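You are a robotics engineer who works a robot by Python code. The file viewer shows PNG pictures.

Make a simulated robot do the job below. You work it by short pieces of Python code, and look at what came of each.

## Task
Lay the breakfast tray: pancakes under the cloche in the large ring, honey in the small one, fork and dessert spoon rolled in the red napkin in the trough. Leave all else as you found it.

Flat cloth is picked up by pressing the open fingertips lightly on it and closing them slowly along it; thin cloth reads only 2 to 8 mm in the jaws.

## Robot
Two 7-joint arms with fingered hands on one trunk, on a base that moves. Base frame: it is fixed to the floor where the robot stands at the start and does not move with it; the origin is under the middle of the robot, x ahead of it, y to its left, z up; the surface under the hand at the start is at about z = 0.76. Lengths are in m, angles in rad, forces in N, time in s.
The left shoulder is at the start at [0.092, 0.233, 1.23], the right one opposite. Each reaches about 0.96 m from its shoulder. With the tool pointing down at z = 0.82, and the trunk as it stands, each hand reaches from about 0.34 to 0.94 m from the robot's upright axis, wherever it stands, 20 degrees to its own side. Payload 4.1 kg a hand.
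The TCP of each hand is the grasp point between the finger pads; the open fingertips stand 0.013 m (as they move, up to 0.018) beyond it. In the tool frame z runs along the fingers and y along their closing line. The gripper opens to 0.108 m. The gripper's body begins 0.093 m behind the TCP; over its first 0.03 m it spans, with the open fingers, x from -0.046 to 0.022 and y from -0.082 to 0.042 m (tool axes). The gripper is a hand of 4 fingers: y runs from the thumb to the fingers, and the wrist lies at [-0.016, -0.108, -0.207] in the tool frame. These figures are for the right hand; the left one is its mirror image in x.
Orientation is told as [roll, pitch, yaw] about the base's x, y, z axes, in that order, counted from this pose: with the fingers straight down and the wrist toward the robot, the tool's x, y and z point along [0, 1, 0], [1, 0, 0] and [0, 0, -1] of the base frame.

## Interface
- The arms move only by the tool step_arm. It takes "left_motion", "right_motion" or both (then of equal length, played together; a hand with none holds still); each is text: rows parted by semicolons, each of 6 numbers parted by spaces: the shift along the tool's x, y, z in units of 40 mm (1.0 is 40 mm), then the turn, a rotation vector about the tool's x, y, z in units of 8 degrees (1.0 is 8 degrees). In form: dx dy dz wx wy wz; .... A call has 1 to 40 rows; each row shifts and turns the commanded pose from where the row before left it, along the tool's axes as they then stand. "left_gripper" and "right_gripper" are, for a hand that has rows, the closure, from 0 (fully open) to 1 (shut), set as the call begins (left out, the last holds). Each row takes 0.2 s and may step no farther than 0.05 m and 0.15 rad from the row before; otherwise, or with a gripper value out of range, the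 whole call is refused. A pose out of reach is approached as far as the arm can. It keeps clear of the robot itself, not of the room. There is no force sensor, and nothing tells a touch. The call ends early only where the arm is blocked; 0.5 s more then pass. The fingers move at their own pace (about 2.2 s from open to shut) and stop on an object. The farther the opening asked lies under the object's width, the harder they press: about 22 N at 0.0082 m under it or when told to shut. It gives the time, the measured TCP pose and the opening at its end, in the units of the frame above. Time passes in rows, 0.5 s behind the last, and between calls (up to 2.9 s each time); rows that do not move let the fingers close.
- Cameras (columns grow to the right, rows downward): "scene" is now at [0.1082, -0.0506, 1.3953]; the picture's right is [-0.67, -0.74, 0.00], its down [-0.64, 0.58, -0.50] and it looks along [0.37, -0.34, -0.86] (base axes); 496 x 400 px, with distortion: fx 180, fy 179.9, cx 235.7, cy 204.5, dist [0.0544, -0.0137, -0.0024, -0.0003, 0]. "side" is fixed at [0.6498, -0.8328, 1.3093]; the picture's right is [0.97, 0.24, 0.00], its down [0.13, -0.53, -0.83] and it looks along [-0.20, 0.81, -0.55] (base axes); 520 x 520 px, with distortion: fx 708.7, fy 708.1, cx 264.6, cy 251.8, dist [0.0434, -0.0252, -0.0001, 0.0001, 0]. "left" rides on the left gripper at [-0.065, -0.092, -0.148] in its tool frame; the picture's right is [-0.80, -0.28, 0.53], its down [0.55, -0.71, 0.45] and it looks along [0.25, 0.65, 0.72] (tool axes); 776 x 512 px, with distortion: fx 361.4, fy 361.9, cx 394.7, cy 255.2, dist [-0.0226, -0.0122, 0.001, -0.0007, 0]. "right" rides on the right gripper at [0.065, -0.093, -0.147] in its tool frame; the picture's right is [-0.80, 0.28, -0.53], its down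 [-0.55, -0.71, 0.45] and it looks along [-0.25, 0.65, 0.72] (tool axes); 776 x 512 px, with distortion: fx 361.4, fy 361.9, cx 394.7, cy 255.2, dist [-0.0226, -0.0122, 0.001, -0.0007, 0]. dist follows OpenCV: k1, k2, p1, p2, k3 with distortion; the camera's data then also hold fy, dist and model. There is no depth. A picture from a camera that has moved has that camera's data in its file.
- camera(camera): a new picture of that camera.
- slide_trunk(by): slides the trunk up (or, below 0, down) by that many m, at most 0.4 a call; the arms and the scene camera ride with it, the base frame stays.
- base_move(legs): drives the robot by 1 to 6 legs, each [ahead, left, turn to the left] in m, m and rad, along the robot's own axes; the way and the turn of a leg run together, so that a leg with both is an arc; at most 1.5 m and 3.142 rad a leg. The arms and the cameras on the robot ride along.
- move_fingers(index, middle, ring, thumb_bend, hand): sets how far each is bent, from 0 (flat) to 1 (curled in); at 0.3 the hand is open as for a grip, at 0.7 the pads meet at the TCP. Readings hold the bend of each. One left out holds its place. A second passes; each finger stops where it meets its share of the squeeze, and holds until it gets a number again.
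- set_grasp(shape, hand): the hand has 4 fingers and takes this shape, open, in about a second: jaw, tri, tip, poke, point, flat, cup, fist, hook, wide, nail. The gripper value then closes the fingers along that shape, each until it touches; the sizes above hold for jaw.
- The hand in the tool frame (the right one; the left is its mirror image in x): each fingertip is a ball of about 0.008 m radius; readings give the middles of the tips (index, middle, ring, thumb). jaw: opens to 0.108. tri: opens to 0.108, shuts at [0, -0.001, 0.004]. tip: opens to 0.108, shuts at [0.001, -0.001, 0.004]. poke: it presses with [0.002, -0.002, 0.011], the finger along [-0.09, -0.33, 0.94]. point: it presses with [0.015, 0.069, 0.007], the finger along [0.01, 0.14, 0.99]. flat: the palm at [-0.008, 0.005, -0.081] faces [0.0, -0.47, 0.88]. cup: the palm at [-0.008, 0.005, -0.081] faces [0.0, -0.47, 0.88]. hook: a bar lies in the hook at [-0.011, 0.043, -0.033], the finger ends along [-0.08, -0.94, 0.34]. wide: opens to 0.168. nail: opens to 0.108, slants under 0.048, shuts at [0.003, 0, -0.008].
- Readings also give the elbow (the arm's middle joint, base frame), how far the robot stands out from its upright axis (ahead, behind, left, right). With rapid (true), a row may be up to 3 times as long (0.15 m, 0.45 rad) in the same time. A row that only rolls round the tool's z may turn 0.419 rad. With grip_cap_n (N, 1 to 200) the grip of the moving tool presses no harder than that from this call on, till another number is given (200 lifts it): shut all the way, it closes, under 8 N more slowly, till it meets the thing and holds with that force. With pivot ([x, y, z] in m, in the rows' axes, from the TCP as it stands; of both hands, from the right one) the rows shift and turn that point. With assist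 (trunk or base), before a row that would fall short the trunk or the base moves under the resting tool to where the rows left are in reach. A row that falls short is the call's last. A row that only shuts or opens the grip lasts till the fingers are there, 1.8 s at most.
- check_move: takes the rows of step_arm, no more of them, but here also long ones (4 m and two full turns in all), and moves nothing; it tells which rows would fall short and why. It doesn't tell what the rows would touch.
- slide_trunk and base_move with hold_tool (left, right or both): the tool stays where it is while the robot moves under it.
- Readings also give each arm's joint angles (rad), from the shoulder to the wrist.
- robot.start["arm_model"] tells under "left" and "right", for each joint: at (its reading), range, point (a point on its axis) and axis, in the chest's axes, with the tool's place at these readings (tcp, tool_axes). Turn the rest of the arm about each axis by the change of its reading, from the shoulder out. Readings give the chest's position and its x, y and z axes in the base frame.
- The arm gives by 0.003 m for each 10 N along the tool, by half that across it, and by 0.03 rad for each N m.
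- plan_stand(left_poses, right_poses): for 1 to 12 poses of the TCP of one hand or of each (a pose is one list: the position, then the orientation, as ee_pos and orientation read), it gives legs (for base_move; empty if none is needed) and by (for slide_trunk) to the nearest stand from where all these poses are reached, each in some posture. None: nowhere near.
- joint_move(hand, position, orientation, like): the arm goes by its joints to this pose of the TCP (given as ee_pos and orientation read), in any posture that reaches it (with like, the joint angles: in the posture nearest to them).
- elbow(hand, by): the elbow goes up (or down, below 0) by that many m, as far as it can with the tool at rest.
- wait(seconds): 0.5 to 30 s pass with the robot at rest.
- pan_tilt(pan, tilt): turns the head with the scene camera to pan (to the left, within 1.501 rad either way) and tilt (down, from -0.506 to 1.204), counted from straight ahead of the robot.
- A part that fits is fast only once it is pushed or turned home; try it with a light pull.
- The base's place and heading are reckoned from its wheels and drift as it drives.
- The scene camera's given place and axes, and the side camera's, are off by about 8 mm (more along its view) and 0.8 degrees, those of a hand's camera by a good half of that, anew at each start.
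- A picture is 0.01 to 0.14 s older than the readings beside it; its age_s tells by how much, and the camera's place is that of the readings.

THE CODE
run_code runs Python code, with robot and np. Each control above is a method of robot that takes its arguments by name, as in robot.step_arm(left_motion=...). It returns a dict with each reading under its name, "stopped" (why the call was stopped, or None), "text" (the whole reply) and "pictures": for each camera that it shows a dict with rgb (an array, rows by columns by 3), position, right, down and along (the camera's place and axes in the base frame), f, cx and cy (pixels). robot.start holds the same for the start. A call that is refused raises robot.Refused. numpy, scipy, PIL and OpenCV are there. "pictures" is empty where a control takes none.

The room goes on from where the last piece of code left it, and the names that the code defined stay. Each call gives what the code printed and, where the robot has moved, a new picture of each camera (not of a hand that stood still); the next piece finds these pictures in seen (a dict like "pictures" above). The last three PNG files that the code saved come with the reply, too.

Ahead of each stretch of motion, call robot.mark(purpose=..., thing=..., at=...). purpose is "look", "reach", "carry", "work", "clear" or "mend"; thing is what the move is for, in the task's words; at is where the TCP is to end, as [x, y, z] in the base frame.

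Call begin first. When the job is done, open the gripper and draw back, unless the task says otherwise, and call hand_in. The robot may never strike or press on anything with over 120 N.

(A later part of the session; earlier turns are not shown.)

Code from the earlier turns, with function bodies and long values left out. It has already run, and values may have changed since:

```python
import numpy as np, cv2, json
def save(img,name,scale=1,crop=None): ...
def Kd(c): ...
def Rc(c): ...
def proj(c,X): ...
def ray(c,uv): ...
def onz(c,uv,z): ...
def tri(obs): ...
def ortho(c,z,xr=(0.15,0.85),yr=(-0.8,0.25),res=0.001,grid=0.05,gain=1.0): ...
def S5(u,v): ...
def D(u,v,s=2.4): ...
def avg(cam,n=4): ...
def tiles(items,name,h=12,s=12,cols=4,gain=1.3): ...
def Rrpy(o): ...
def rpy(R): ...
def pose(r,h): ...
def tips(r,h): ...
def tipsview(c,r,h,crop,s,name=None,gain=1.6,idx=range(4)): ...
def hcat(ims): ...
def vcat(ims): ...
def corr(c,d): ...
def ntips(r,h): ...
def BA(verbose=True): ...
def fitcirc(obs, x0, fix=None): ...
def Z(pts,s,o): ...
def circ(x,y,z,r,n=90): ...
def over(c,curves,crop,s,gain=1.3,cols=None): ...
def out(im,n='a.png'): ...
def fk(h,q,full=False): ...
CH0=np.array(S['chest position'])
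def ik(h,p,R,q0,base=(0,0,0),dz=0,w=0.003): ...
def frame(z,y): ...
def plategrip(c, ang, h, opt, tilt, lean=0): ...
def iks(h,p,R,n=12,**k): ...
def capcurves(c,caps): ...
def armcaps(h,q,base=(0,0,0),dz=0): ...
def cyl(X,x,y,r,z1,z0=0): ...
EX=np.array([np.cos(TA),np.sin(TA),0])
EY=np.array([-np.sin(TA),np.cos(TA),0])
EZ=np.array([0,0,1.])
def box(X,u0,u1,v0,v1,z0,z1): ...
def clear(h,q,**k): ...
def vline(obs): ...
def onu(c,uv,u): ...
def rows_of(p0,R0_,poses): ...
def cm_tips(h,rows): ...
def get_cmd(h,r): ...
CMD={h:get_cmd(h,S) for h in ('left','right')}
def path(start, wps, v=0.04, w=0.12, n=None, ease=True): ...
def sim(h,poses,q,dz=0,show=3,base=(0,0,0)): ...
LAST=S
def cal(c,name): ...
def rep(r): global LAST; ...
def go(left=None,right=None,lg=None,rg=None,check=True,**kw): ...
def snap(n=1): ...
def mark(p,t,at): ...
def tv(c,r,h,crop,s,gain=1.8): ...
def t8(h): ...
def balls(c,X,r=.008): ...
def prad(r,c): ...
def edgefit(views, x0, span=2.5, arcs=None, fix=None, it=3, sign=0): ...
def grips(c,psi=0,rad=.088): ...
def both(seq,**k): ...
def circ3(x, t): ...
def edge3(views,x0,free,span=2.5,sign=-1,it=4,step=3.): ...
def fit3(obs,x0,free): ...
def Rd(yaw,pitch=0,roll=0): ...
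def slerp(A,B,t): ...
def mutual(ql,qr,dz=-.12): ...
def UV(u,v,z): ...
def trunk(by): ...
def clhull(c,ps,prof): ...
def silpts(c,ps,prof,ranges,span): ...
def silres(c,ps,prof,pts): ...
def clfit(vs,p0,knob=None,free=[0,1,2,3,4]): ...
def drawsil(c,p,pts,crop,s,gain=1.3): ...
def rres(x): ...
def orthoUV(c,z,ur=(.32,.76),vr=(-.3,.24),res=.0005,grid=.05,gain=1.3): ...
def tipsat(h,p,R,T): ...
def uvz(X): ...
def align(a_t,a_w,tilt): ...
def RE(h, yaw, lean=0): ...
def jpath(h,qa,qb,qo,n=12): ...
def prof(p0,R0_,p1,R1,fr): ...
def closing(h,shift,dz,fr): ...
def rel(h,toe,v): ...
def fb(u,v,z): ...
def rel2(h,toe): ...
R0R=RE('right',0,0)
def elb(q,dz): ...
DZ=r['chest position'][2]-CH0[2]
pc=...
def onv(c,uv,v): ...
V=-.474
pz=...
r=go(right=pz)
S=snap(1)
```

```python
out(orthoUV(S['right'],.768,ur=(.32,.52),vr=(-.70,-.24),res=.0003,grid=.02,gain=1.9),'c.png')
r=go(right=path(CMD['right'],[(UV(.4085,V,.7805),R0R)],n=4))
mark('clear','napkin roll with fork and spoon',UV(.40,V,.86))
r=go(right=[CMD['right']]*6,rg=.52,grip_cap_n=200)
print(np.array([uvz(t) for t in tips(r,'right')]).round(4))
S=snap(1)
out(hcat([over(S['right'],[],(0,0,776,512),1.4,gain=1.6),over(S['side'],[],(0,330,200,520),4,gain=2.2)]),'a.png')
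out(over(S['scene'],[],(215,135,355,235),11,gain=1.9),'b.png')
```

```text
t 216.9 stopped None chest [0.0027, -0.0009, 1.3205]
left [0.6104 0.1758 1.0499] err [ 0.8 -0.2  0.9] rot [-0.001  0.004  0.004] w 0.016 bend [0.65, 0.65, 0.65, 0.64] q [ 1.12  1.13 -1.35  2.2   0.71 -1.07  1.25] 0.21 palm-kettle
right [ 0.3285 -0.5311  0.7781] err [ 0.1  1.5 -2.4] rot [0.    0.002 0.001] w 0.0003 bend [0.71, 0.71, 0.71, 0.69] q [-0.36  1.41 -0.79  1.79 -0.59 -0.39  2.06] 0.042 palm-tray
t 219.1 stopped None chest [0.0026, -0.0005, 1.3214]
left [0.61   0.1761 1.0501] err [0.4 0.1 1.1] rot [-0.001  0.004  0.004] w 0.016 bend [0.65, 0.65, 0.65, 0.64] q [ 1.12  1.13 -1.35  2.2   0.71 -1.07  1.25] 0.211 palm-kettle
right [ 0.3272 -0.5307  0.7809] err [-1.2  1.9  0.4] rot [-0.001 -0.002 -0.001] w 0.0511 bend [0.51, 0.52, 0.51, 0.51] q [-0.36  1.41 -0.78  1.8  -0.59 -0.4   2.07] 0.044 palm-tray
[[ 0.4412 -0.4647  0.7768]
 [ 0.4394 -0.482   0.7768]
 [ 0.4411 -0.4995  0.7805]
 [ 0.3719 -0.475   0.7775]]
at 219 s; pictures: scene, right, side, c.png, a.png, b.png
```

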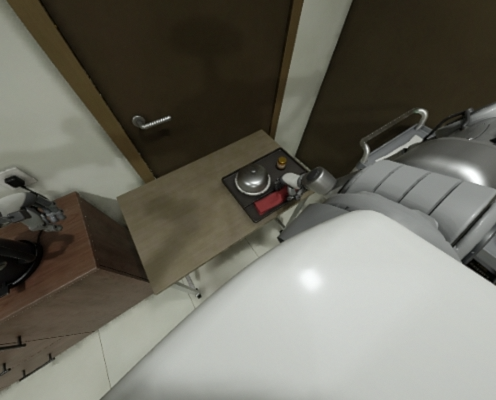

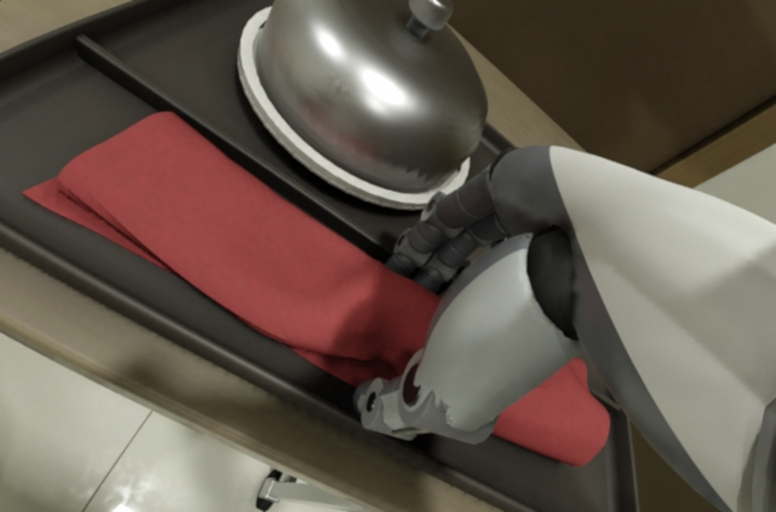

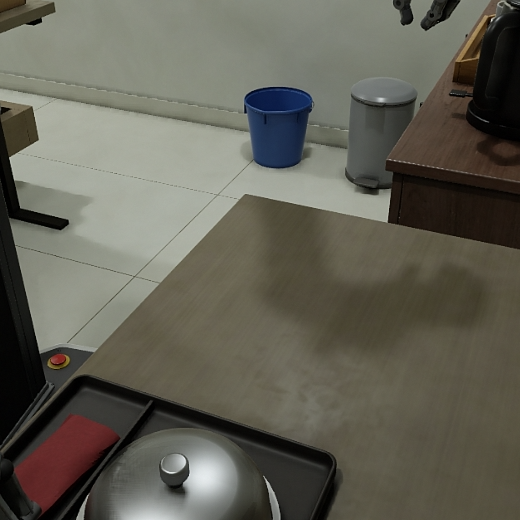

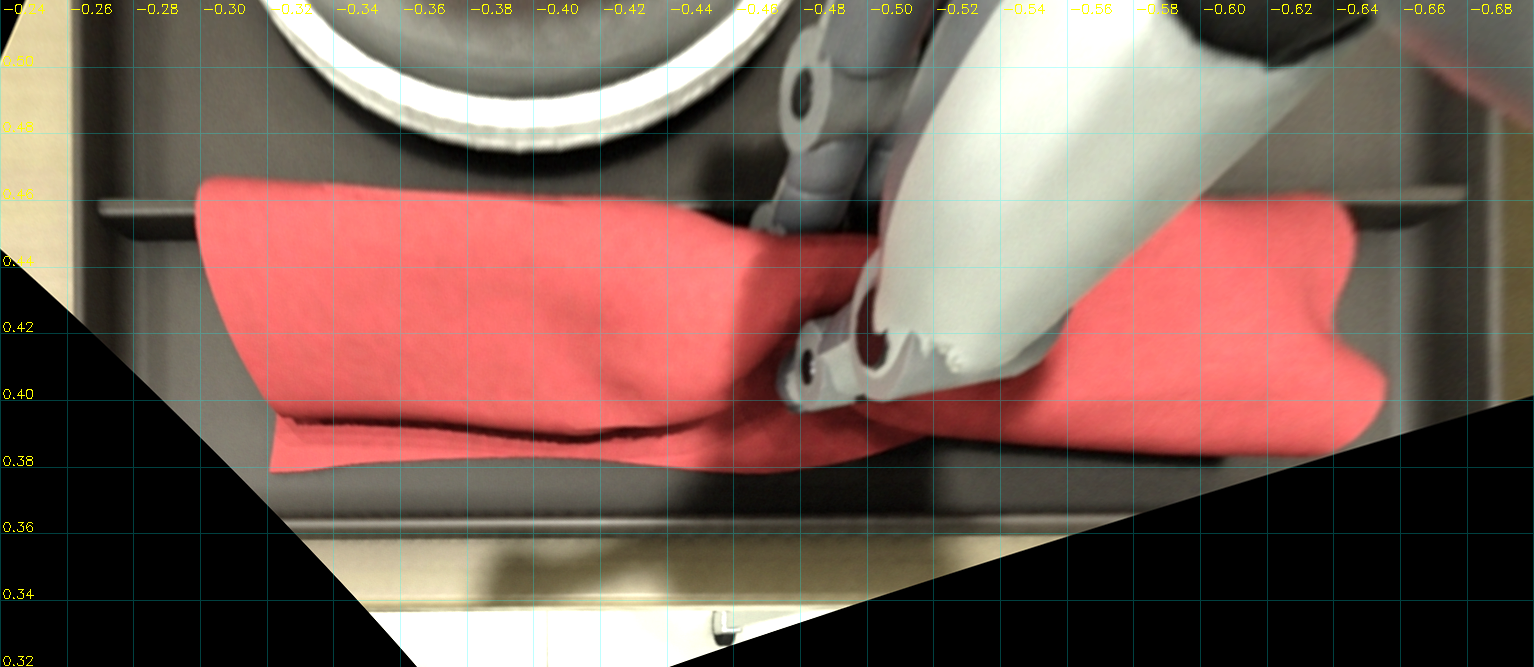

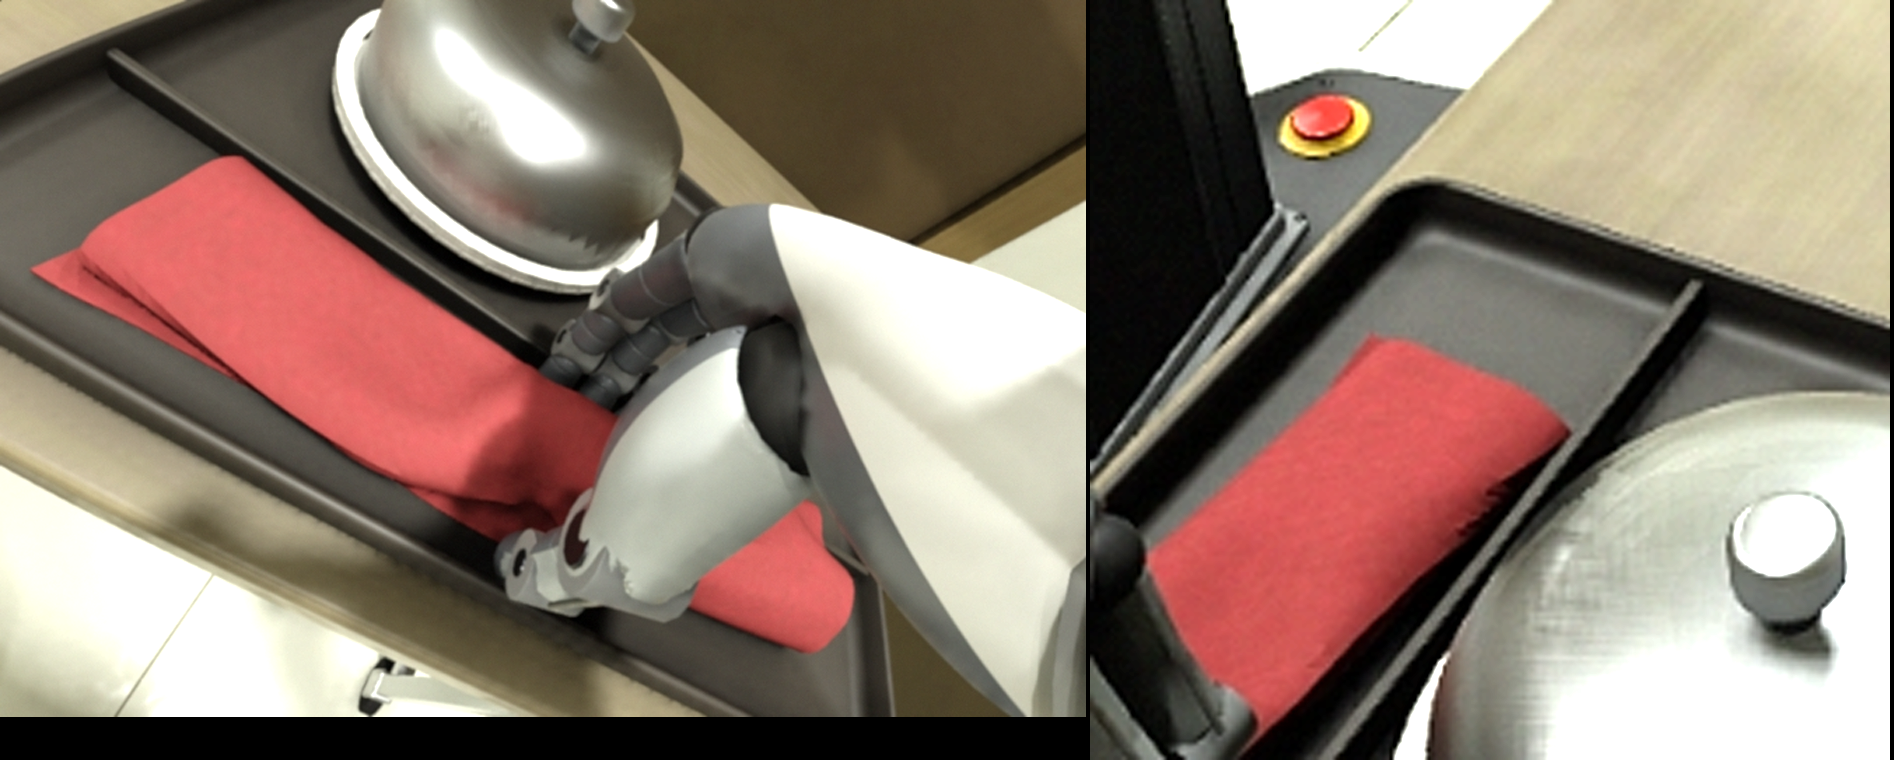

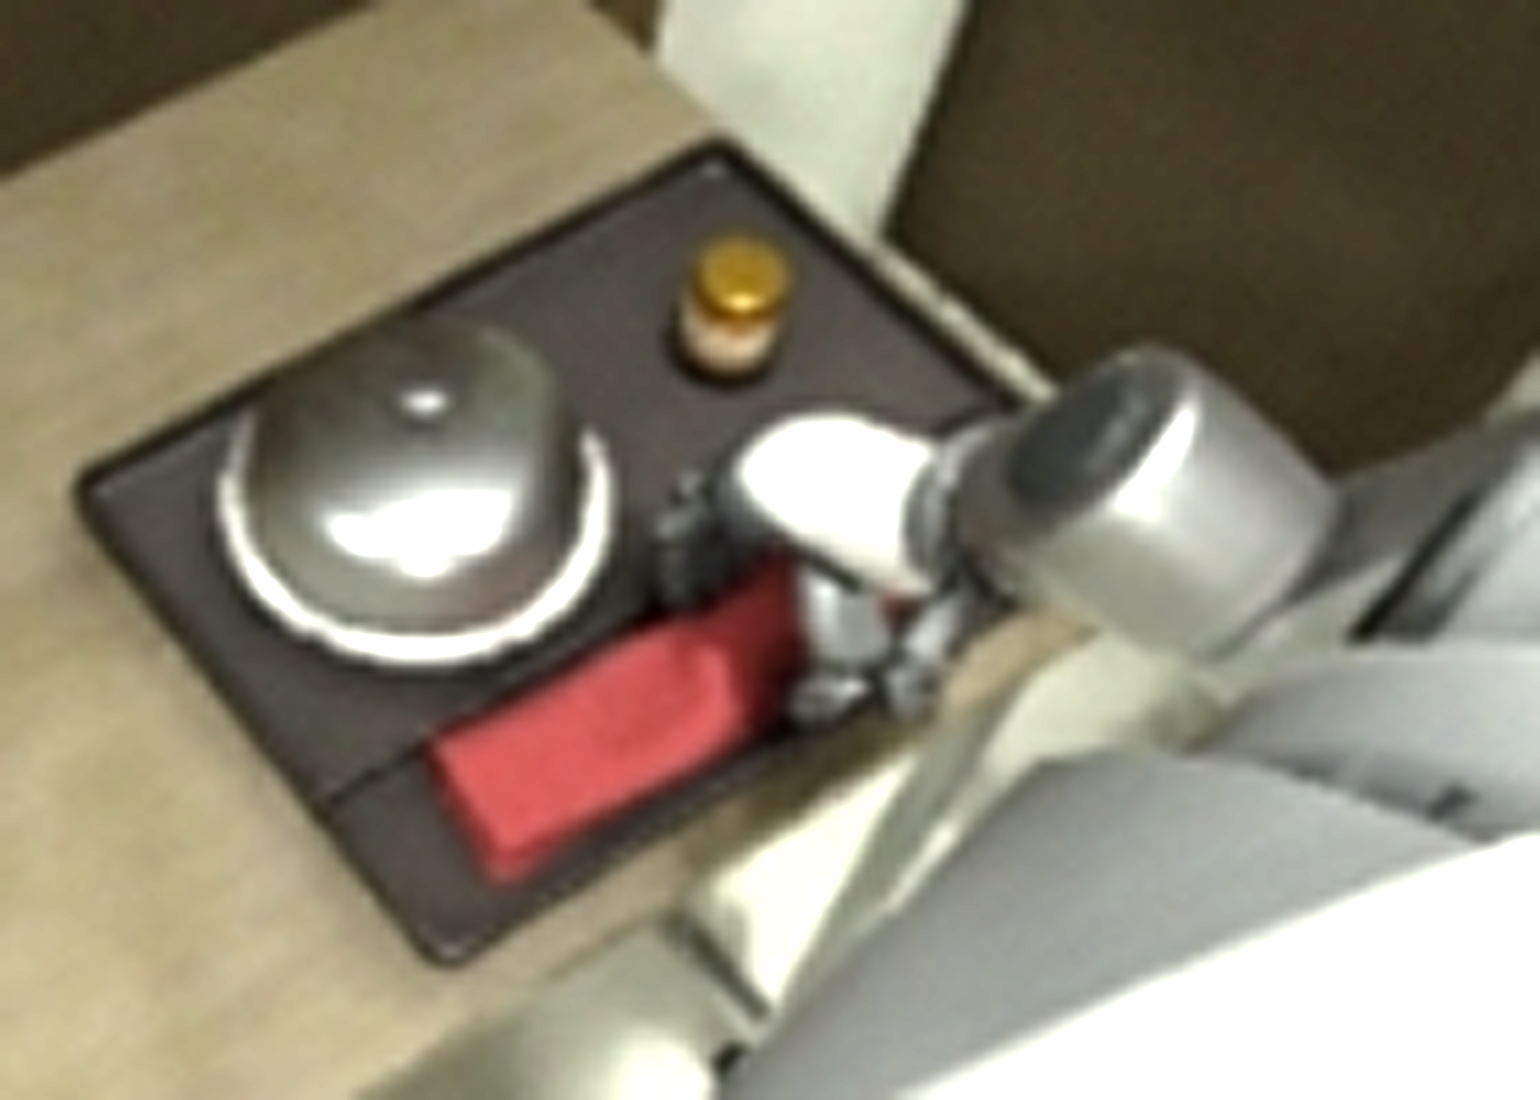

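```python
p,R=CMD['right']
p1=[(p+EX*a+EZ*b,R) for a,b in ((.0005,.004),(.002,.011),(.004,.02),(.005,.033))]
fin=UV(.31,-.56,.94)
p2=path(p1[-1],[(UV(.40,-.478,.865),R0R),(UV(.355,-.515,.915),RE('right',-6,-4)),(fin,RE('right',-14,-8))],v=.03)
sim('right',p1+p2,LAST['right_joint angles'],dz=DZ,show=3)
print(robot.check_move(right_motion=rows_of(*CMD['right'],p1+p2))['text'])
mark('clear','napkin roll with fork and spoon',fin)
r=go(right=p1)
Sb=snap(1)
r=go(right=p2,rg=0)
S=snap(1)
out(hcat([over(Sb['right'],[],(0,0,776,512),1.25,gain=1.6),over(S['right'],[],(0,0,776,512),1.25,gain=1.6)]),'a.png')
out(hcat([over(S['scene'],[],(215,135,335,235),9,gain=1.9),over(S['side'],[],(0,330,200,520),4,gain=2.2)]),'b.png')
```

```text
0 0.000 [-0.35  1.42 -0.8   1.8  -0.57 -0.39  2.06] [ 0.02 -0.61  1.25] 0.044 palm-cloche
3 0.000 [-0.36  1.5  -0.79  1.87 -0.54 -0.41  2.08] [ 0.03 -0.62  1.28] 0.053 palm-cloche
6 0.000 [-0.57  1.67 -0.62  1.99 -0.63 -0.42  2.27] [ 0.03 -0.62  1.35] 0.104 palm-cloche
9 0.000 [-0.11  1.96 -1.34  2.04 -1.1  -0.64  2.97] [ 0.07 -0.61  1.44] 0.179 palm-tray
12 0.011 [ 1.04  2.1  -2.54  2.04 -1.18 -0.65  2.97] [ 0.02 -0.59  1.46] 0.205 palm-tray
every row is in reach
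right fingertips at the last pose, as now bent (base frame): [[0.252, -0.608, 0.941], [0.243, -0.624, 0.94], [0.238, -0.64, 0.943], [0.186, -0.591, 0.932]]
t 220.4 stopped None chest [0.0028, -0.0013, 1.3212]
left [0.6104 0.1759 1.0499] err [ 0.8 -0.1  0.9] rot [-0.001  0.004  0.004] w 0.016 bend [0.65, 0.65, 0.65, 0.64] q [ 1.12  1.13 -1.35  2.2   0.71 -1.07  1.25] 0.211 palm-kettle
right [ 0.3352 -0.5322  0.8119] err [ 1.9  1.2 -1.6] rot [ 0.002  0.002 -0.   ] w 0.0529 bend [0.51, 0.5, 0.51, 0.51] q [-0.38  1.5  -0.77  1.88 -0.54 -0.41  2.07] 0.054 palm-cloche
t 225.3 stopped None chest [0.0022, -0.0004, 1.3199]
left [0.6092 0.1756 1.0494] err [-0.4 -0.4  0.4] rot [-0.002  0.004  0.004] w 0.016 bend [0.65, 0.65, 0.65, 0.64] q [ 1.12  1.13 -1.35  2.2   0.71 -1.07  1.25] 0.21 palm-kettle
right [ 0.2189 -0.6015  0.9387] err [ 1.4  0.5 -1.3] rot [0.001 0.004 0.002] w 0.1045 bend [0.3, 0.3, 0.3, 0.32] q [-0.84  0.47  0.62  2.33  0.77 -0.94  0.16] 0.204 palm-tray
at 225 s; pictures: scene, right, side, a.png, b.png
```

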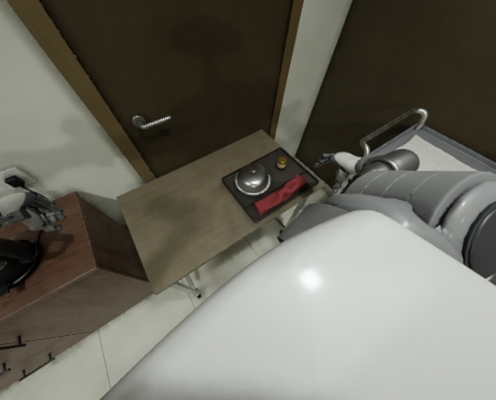

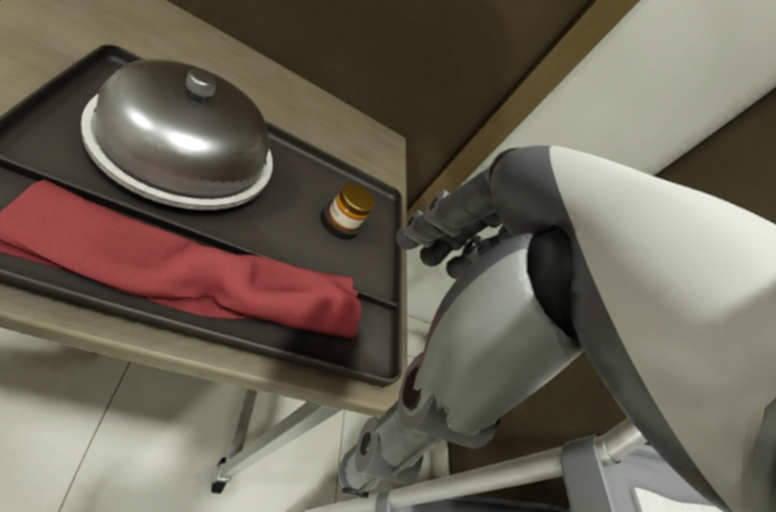

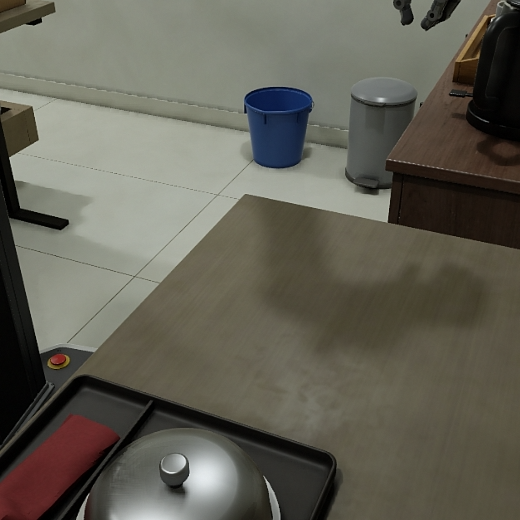

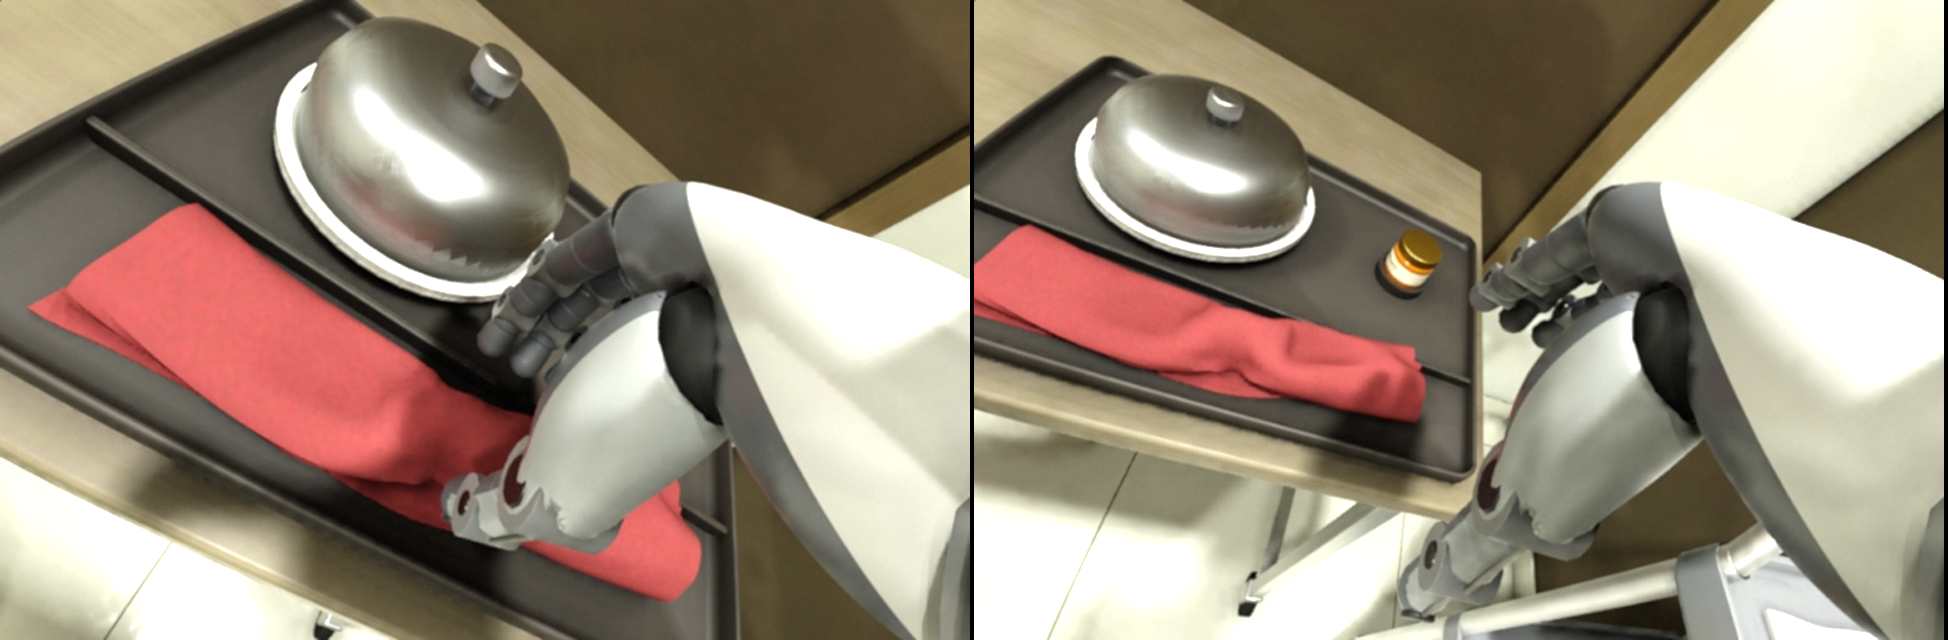

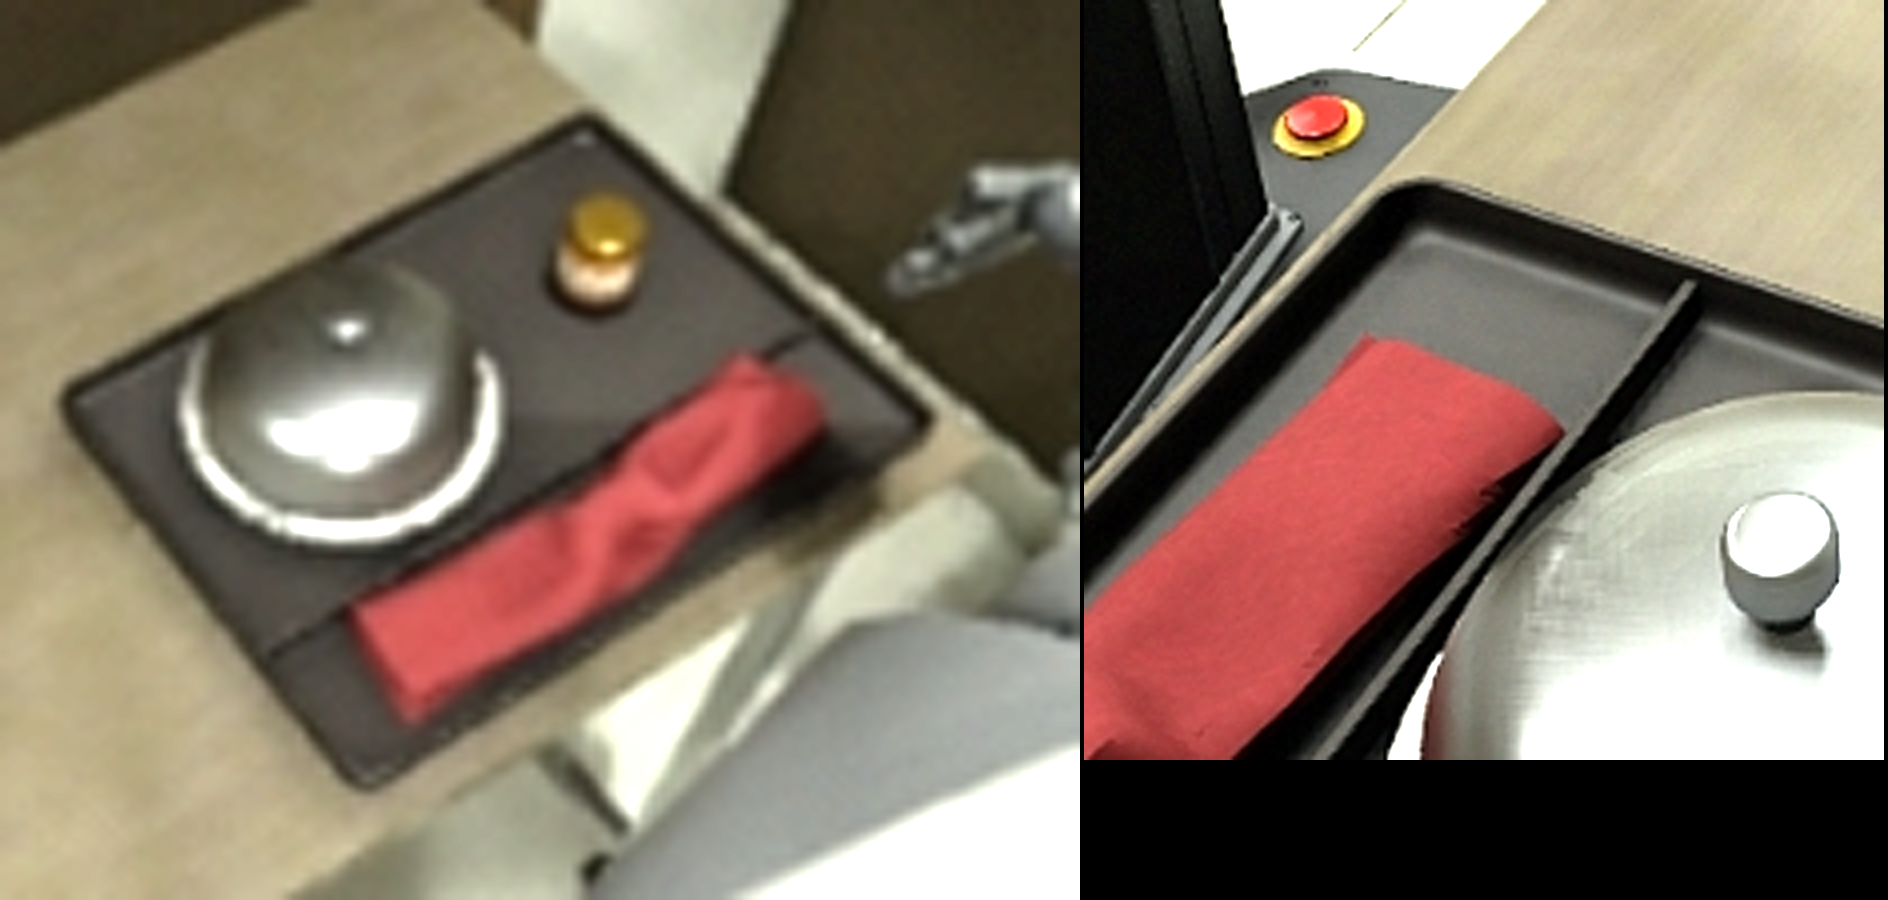

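```python
S=snap(1)
out(vcat([over(S['right'],[],(0,140,420,390),4,gain=1.7),orthoUV(S['right'],.7755,ur=(.33,.50),vr=(-.72,-.24),res=.0003,grid=.02,gain=1.9)]),'a.png')
out(hcat([orthoUV(S['scene'],.7755,ur=(.31,.68),vr=(-.72,-.24),res=.0005,grid=.05,gain=1.9),over(S['right'],[],(290,160,410,260),7,gain=2.2)]),'b.png')
st=robot.start['pictures']
out(vcat([hcat([cv2.resize(st['side']['rgb'],None,fx=1.4,fy=1.4),cv2.resize(S['side']['rgb'],None,fx=1.4,fy=1.4)]),hcat([cv2.resize(st['scene']['rgb'],None,fx=1.7,fy=1.7),cv2.resize(S['scene']['rgb'],None,fx=1.7,fy=1.7)])]),'c.png')
print(LAST['right_elbow'])
```

```text
[-0.2068, -0.3945, 1.096]
at 225 s; pictures: a.png, b.png, c.png
```

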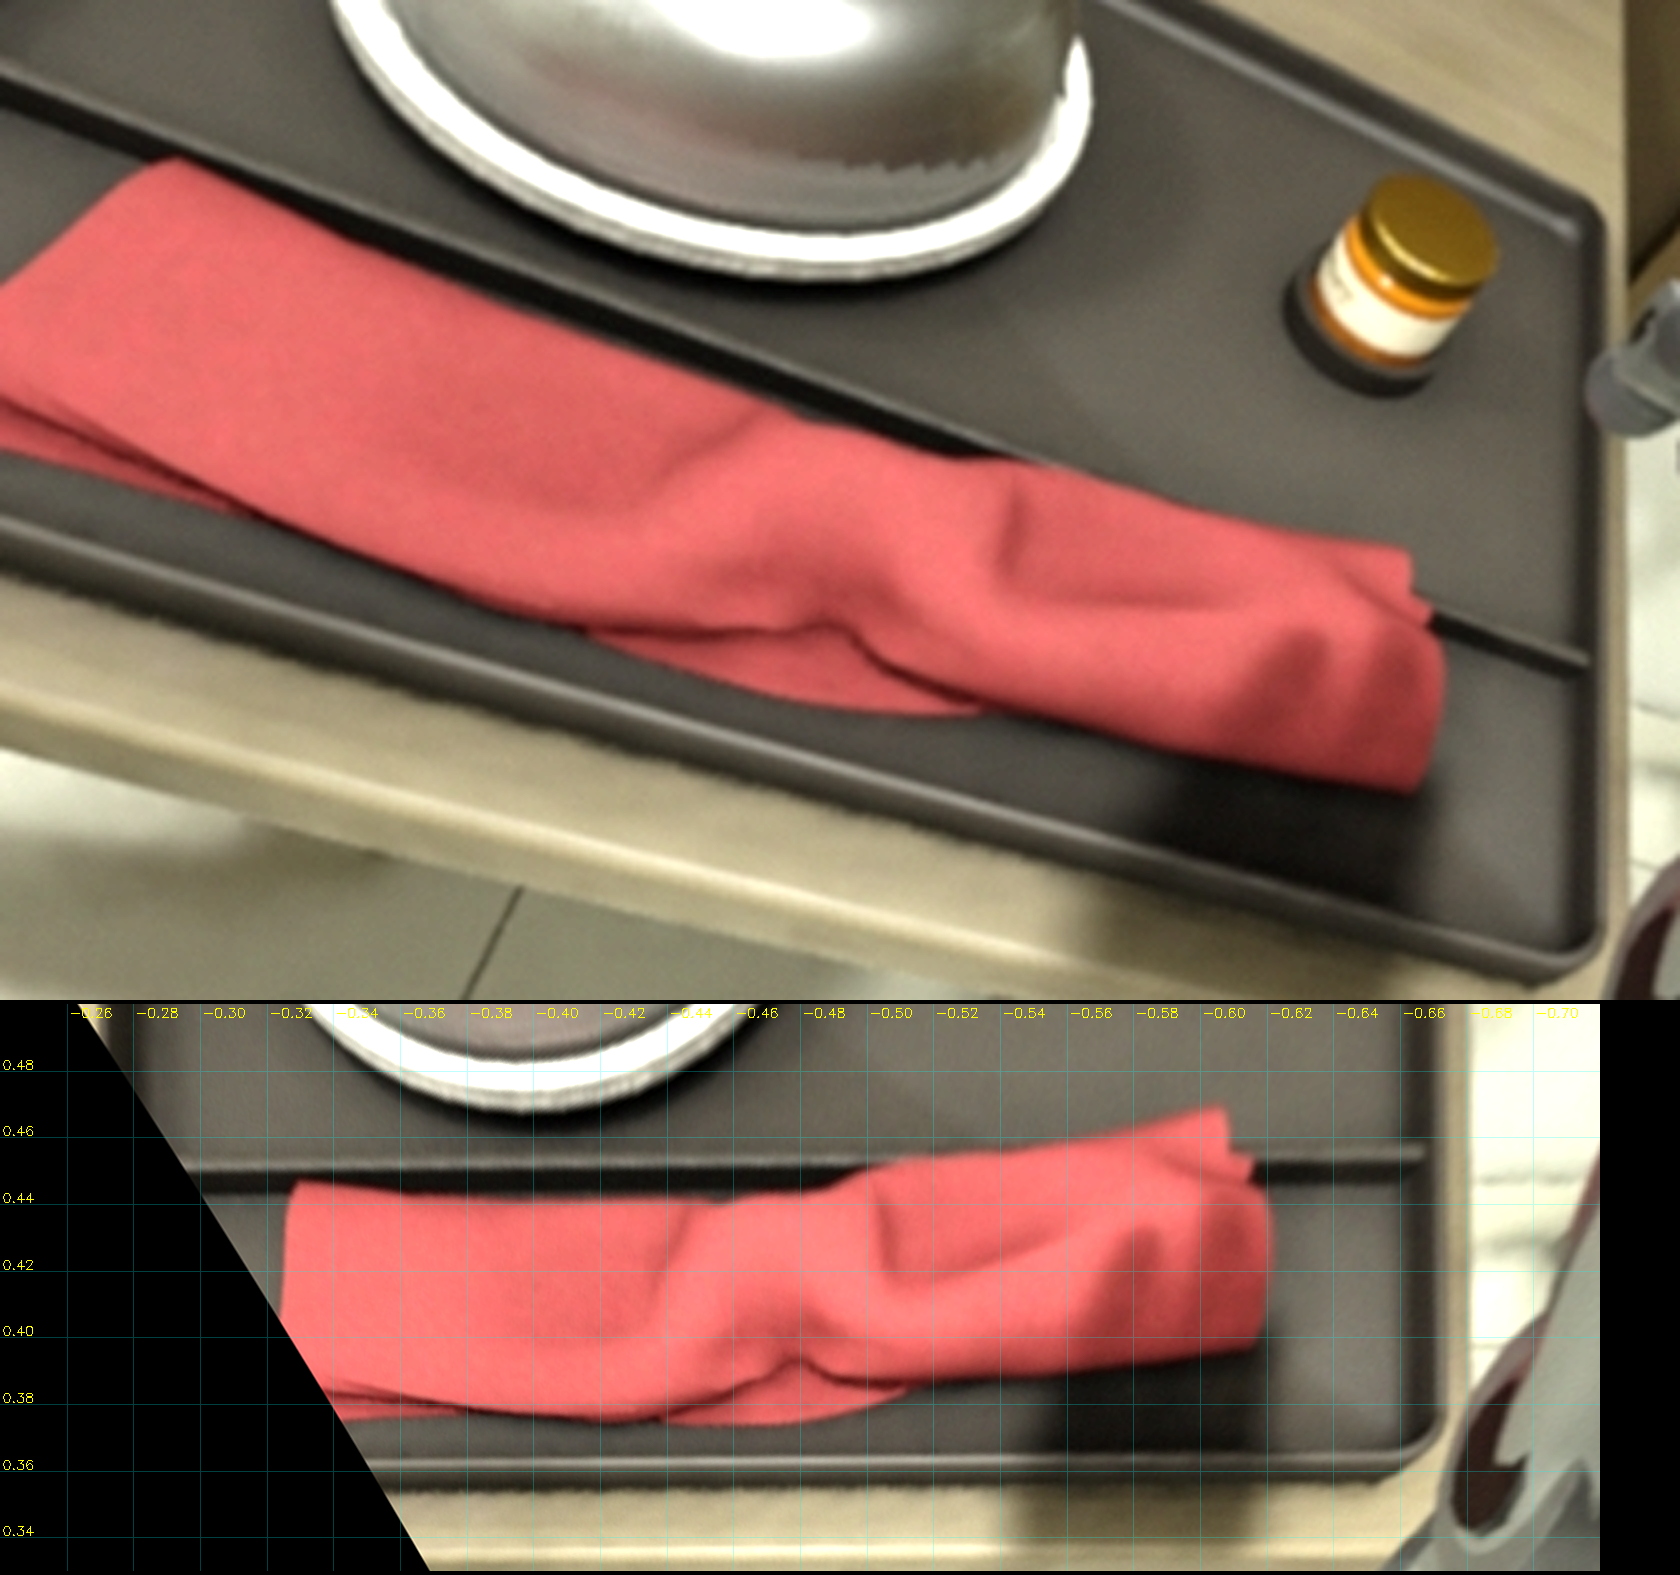

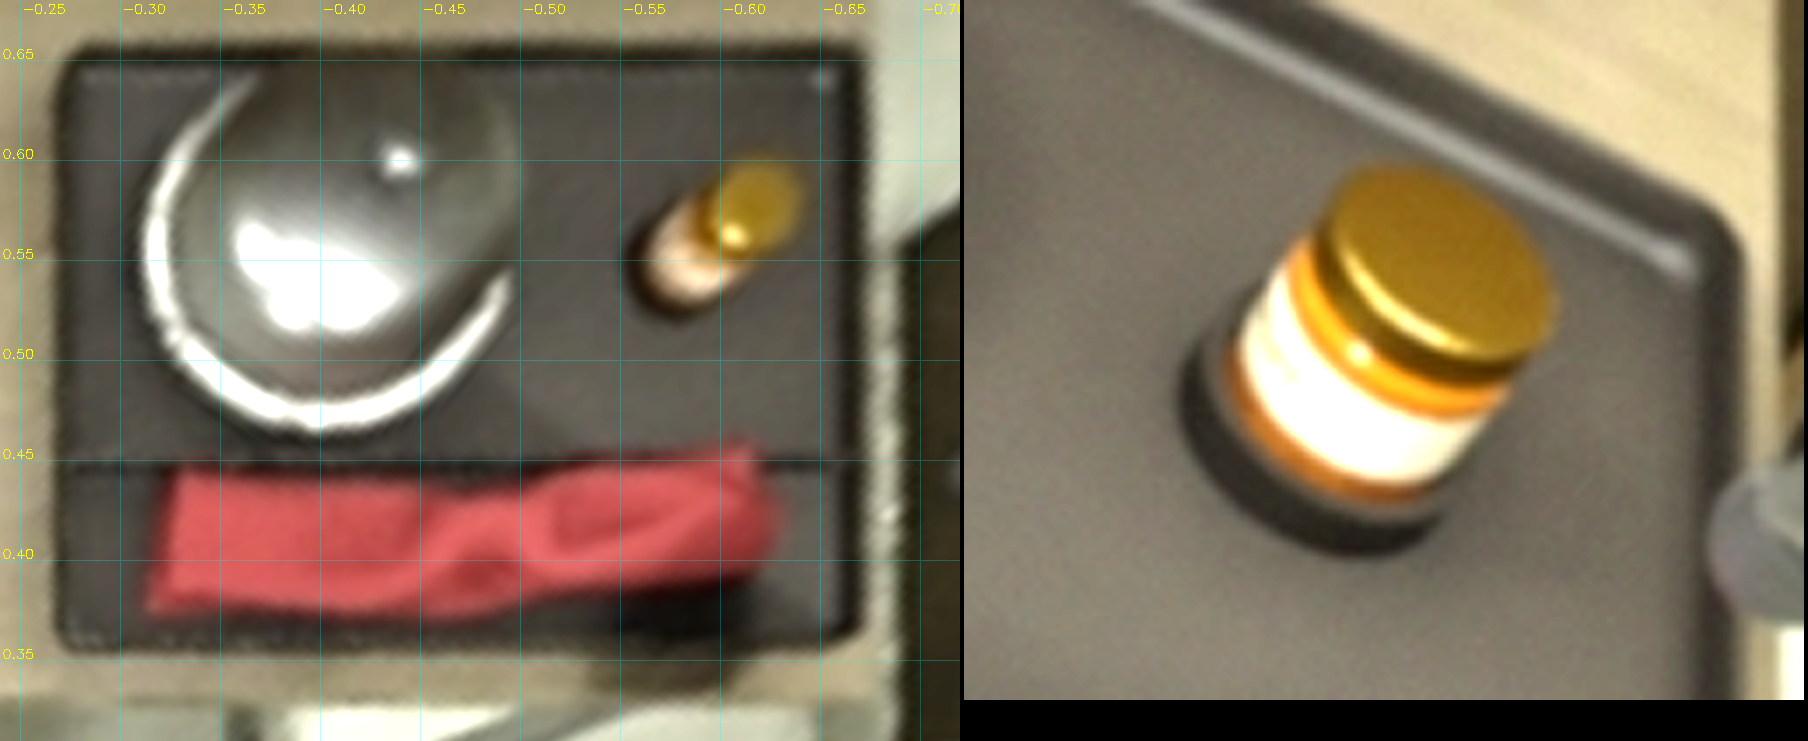

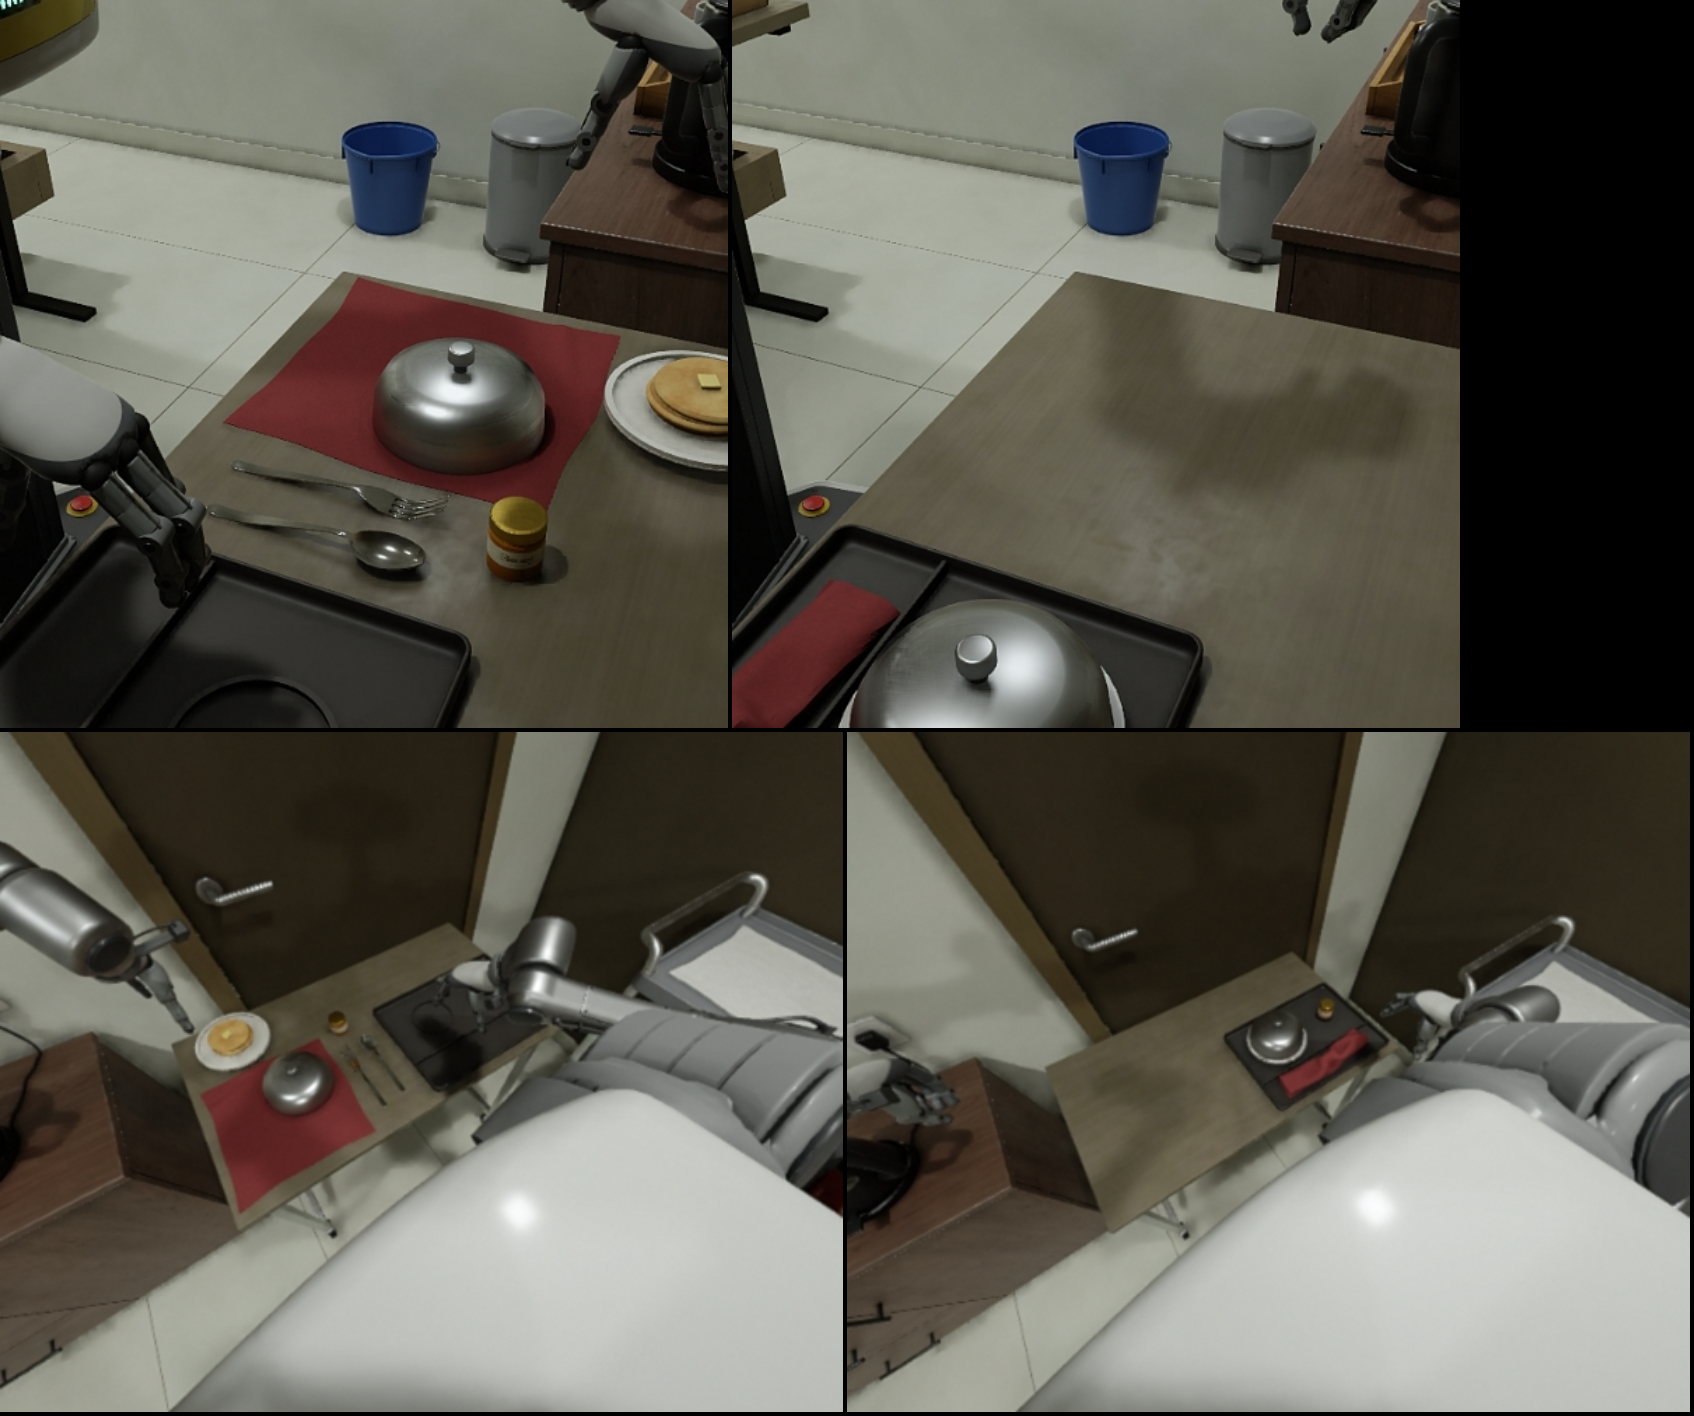

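```python
out(hcat([over(S['scene'],[],(280,162,320,196),24,gain=2),over(S['right'],[],(250,240,400,370),6.3,gain=1.7)]),'a.png')
for n,a,b in (('far corner',(352,277.3),(297.2,173.8)),('near corner',(353.5,337.5),(305.5,183)),('divider end',(396,305),(305.5,171.7)),('left far',(44.5,179),(253.6,202))):
    X,e=tri([(S['right'],np.array(a)),(S['scene'],np.array(b))]); print(n,uvz(X),e)
X,e=tri([(S['right'],np.array((44.5,179))),(S['side'],np.array((120,437.5)))]); print('left far/side',uvz(X),e)
```

```text
far corner [ 0.4445 -0.5937  0.8041] [array([-0.9,  0.6]), array([ 0. , -0.2])]
near corner [ 0.3948 -0.6144  0.7731] [array([-3.3,  3. ]), array([ 0.1, -0.9])]
divider end [ 0.4398 -0.6525  0.7897] [array([-3.6,  1.8]), array([ 0.3, -0.8])]
left far [ 0.4463 -0.33    0.7756] [array([-0.6,  0.5]), array([-0. , -0.1])]
left far/side [ 0.4491 -0.3288  0.7728] [array([0.2, 0.1]), array([ 0.1, -0.1])]
at 225 s; pictures: a.png
```

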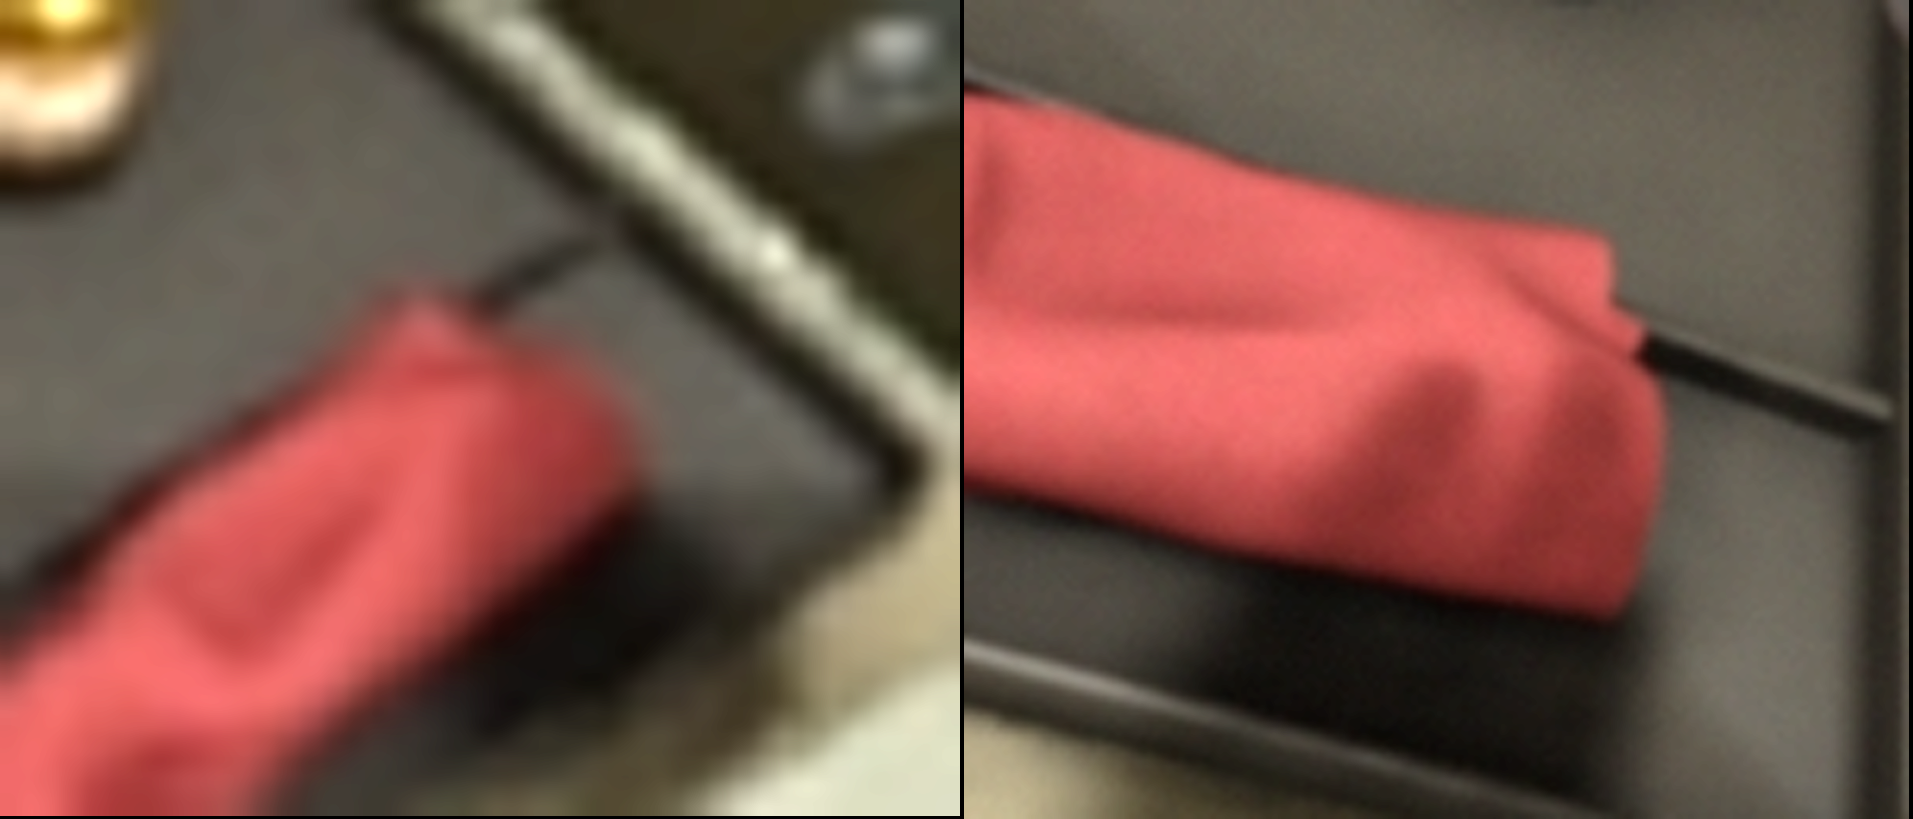

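```python
mark('clear','red napkin',CMD['left'][0])
r=go(left=[CMD['left']],lg=0)
S=snap(1)
out(hcat([over(S['right'],[],(0,20,440,400),2.3,gain=1.6),over(S['scene'],[],(215,135,335,235),8,gain=1.9)]),'a.png')
```

```text
t 227.5 stopped None chest [0.0022, -0.0004, 1.3199]
left [0.6093 0.1756 1.0494] err [-0.3 -0.4  0.4] rot [-0.002  0.004  0.004] w 0.1052 bend [0.31, 0.3, 0.3, 0.32] q [ 1.12  1.13 -1.35  2.2   0.71 -1.07  1.25] 0.21 palm-kettle
right [ 0.2189 -0.6014  0.9387] err [ 1.4  0.6 -1.3] rot [0.001 0.004 0.002] w 0.1045 bend [0.3, 0.3, 0.3, 0.32] q [-0.84  0.47  0.62  2.33  0.77 -0.94  0.16] 0.204 palm-tray
at 228 s; pictures: scene, left, side, a.png
```

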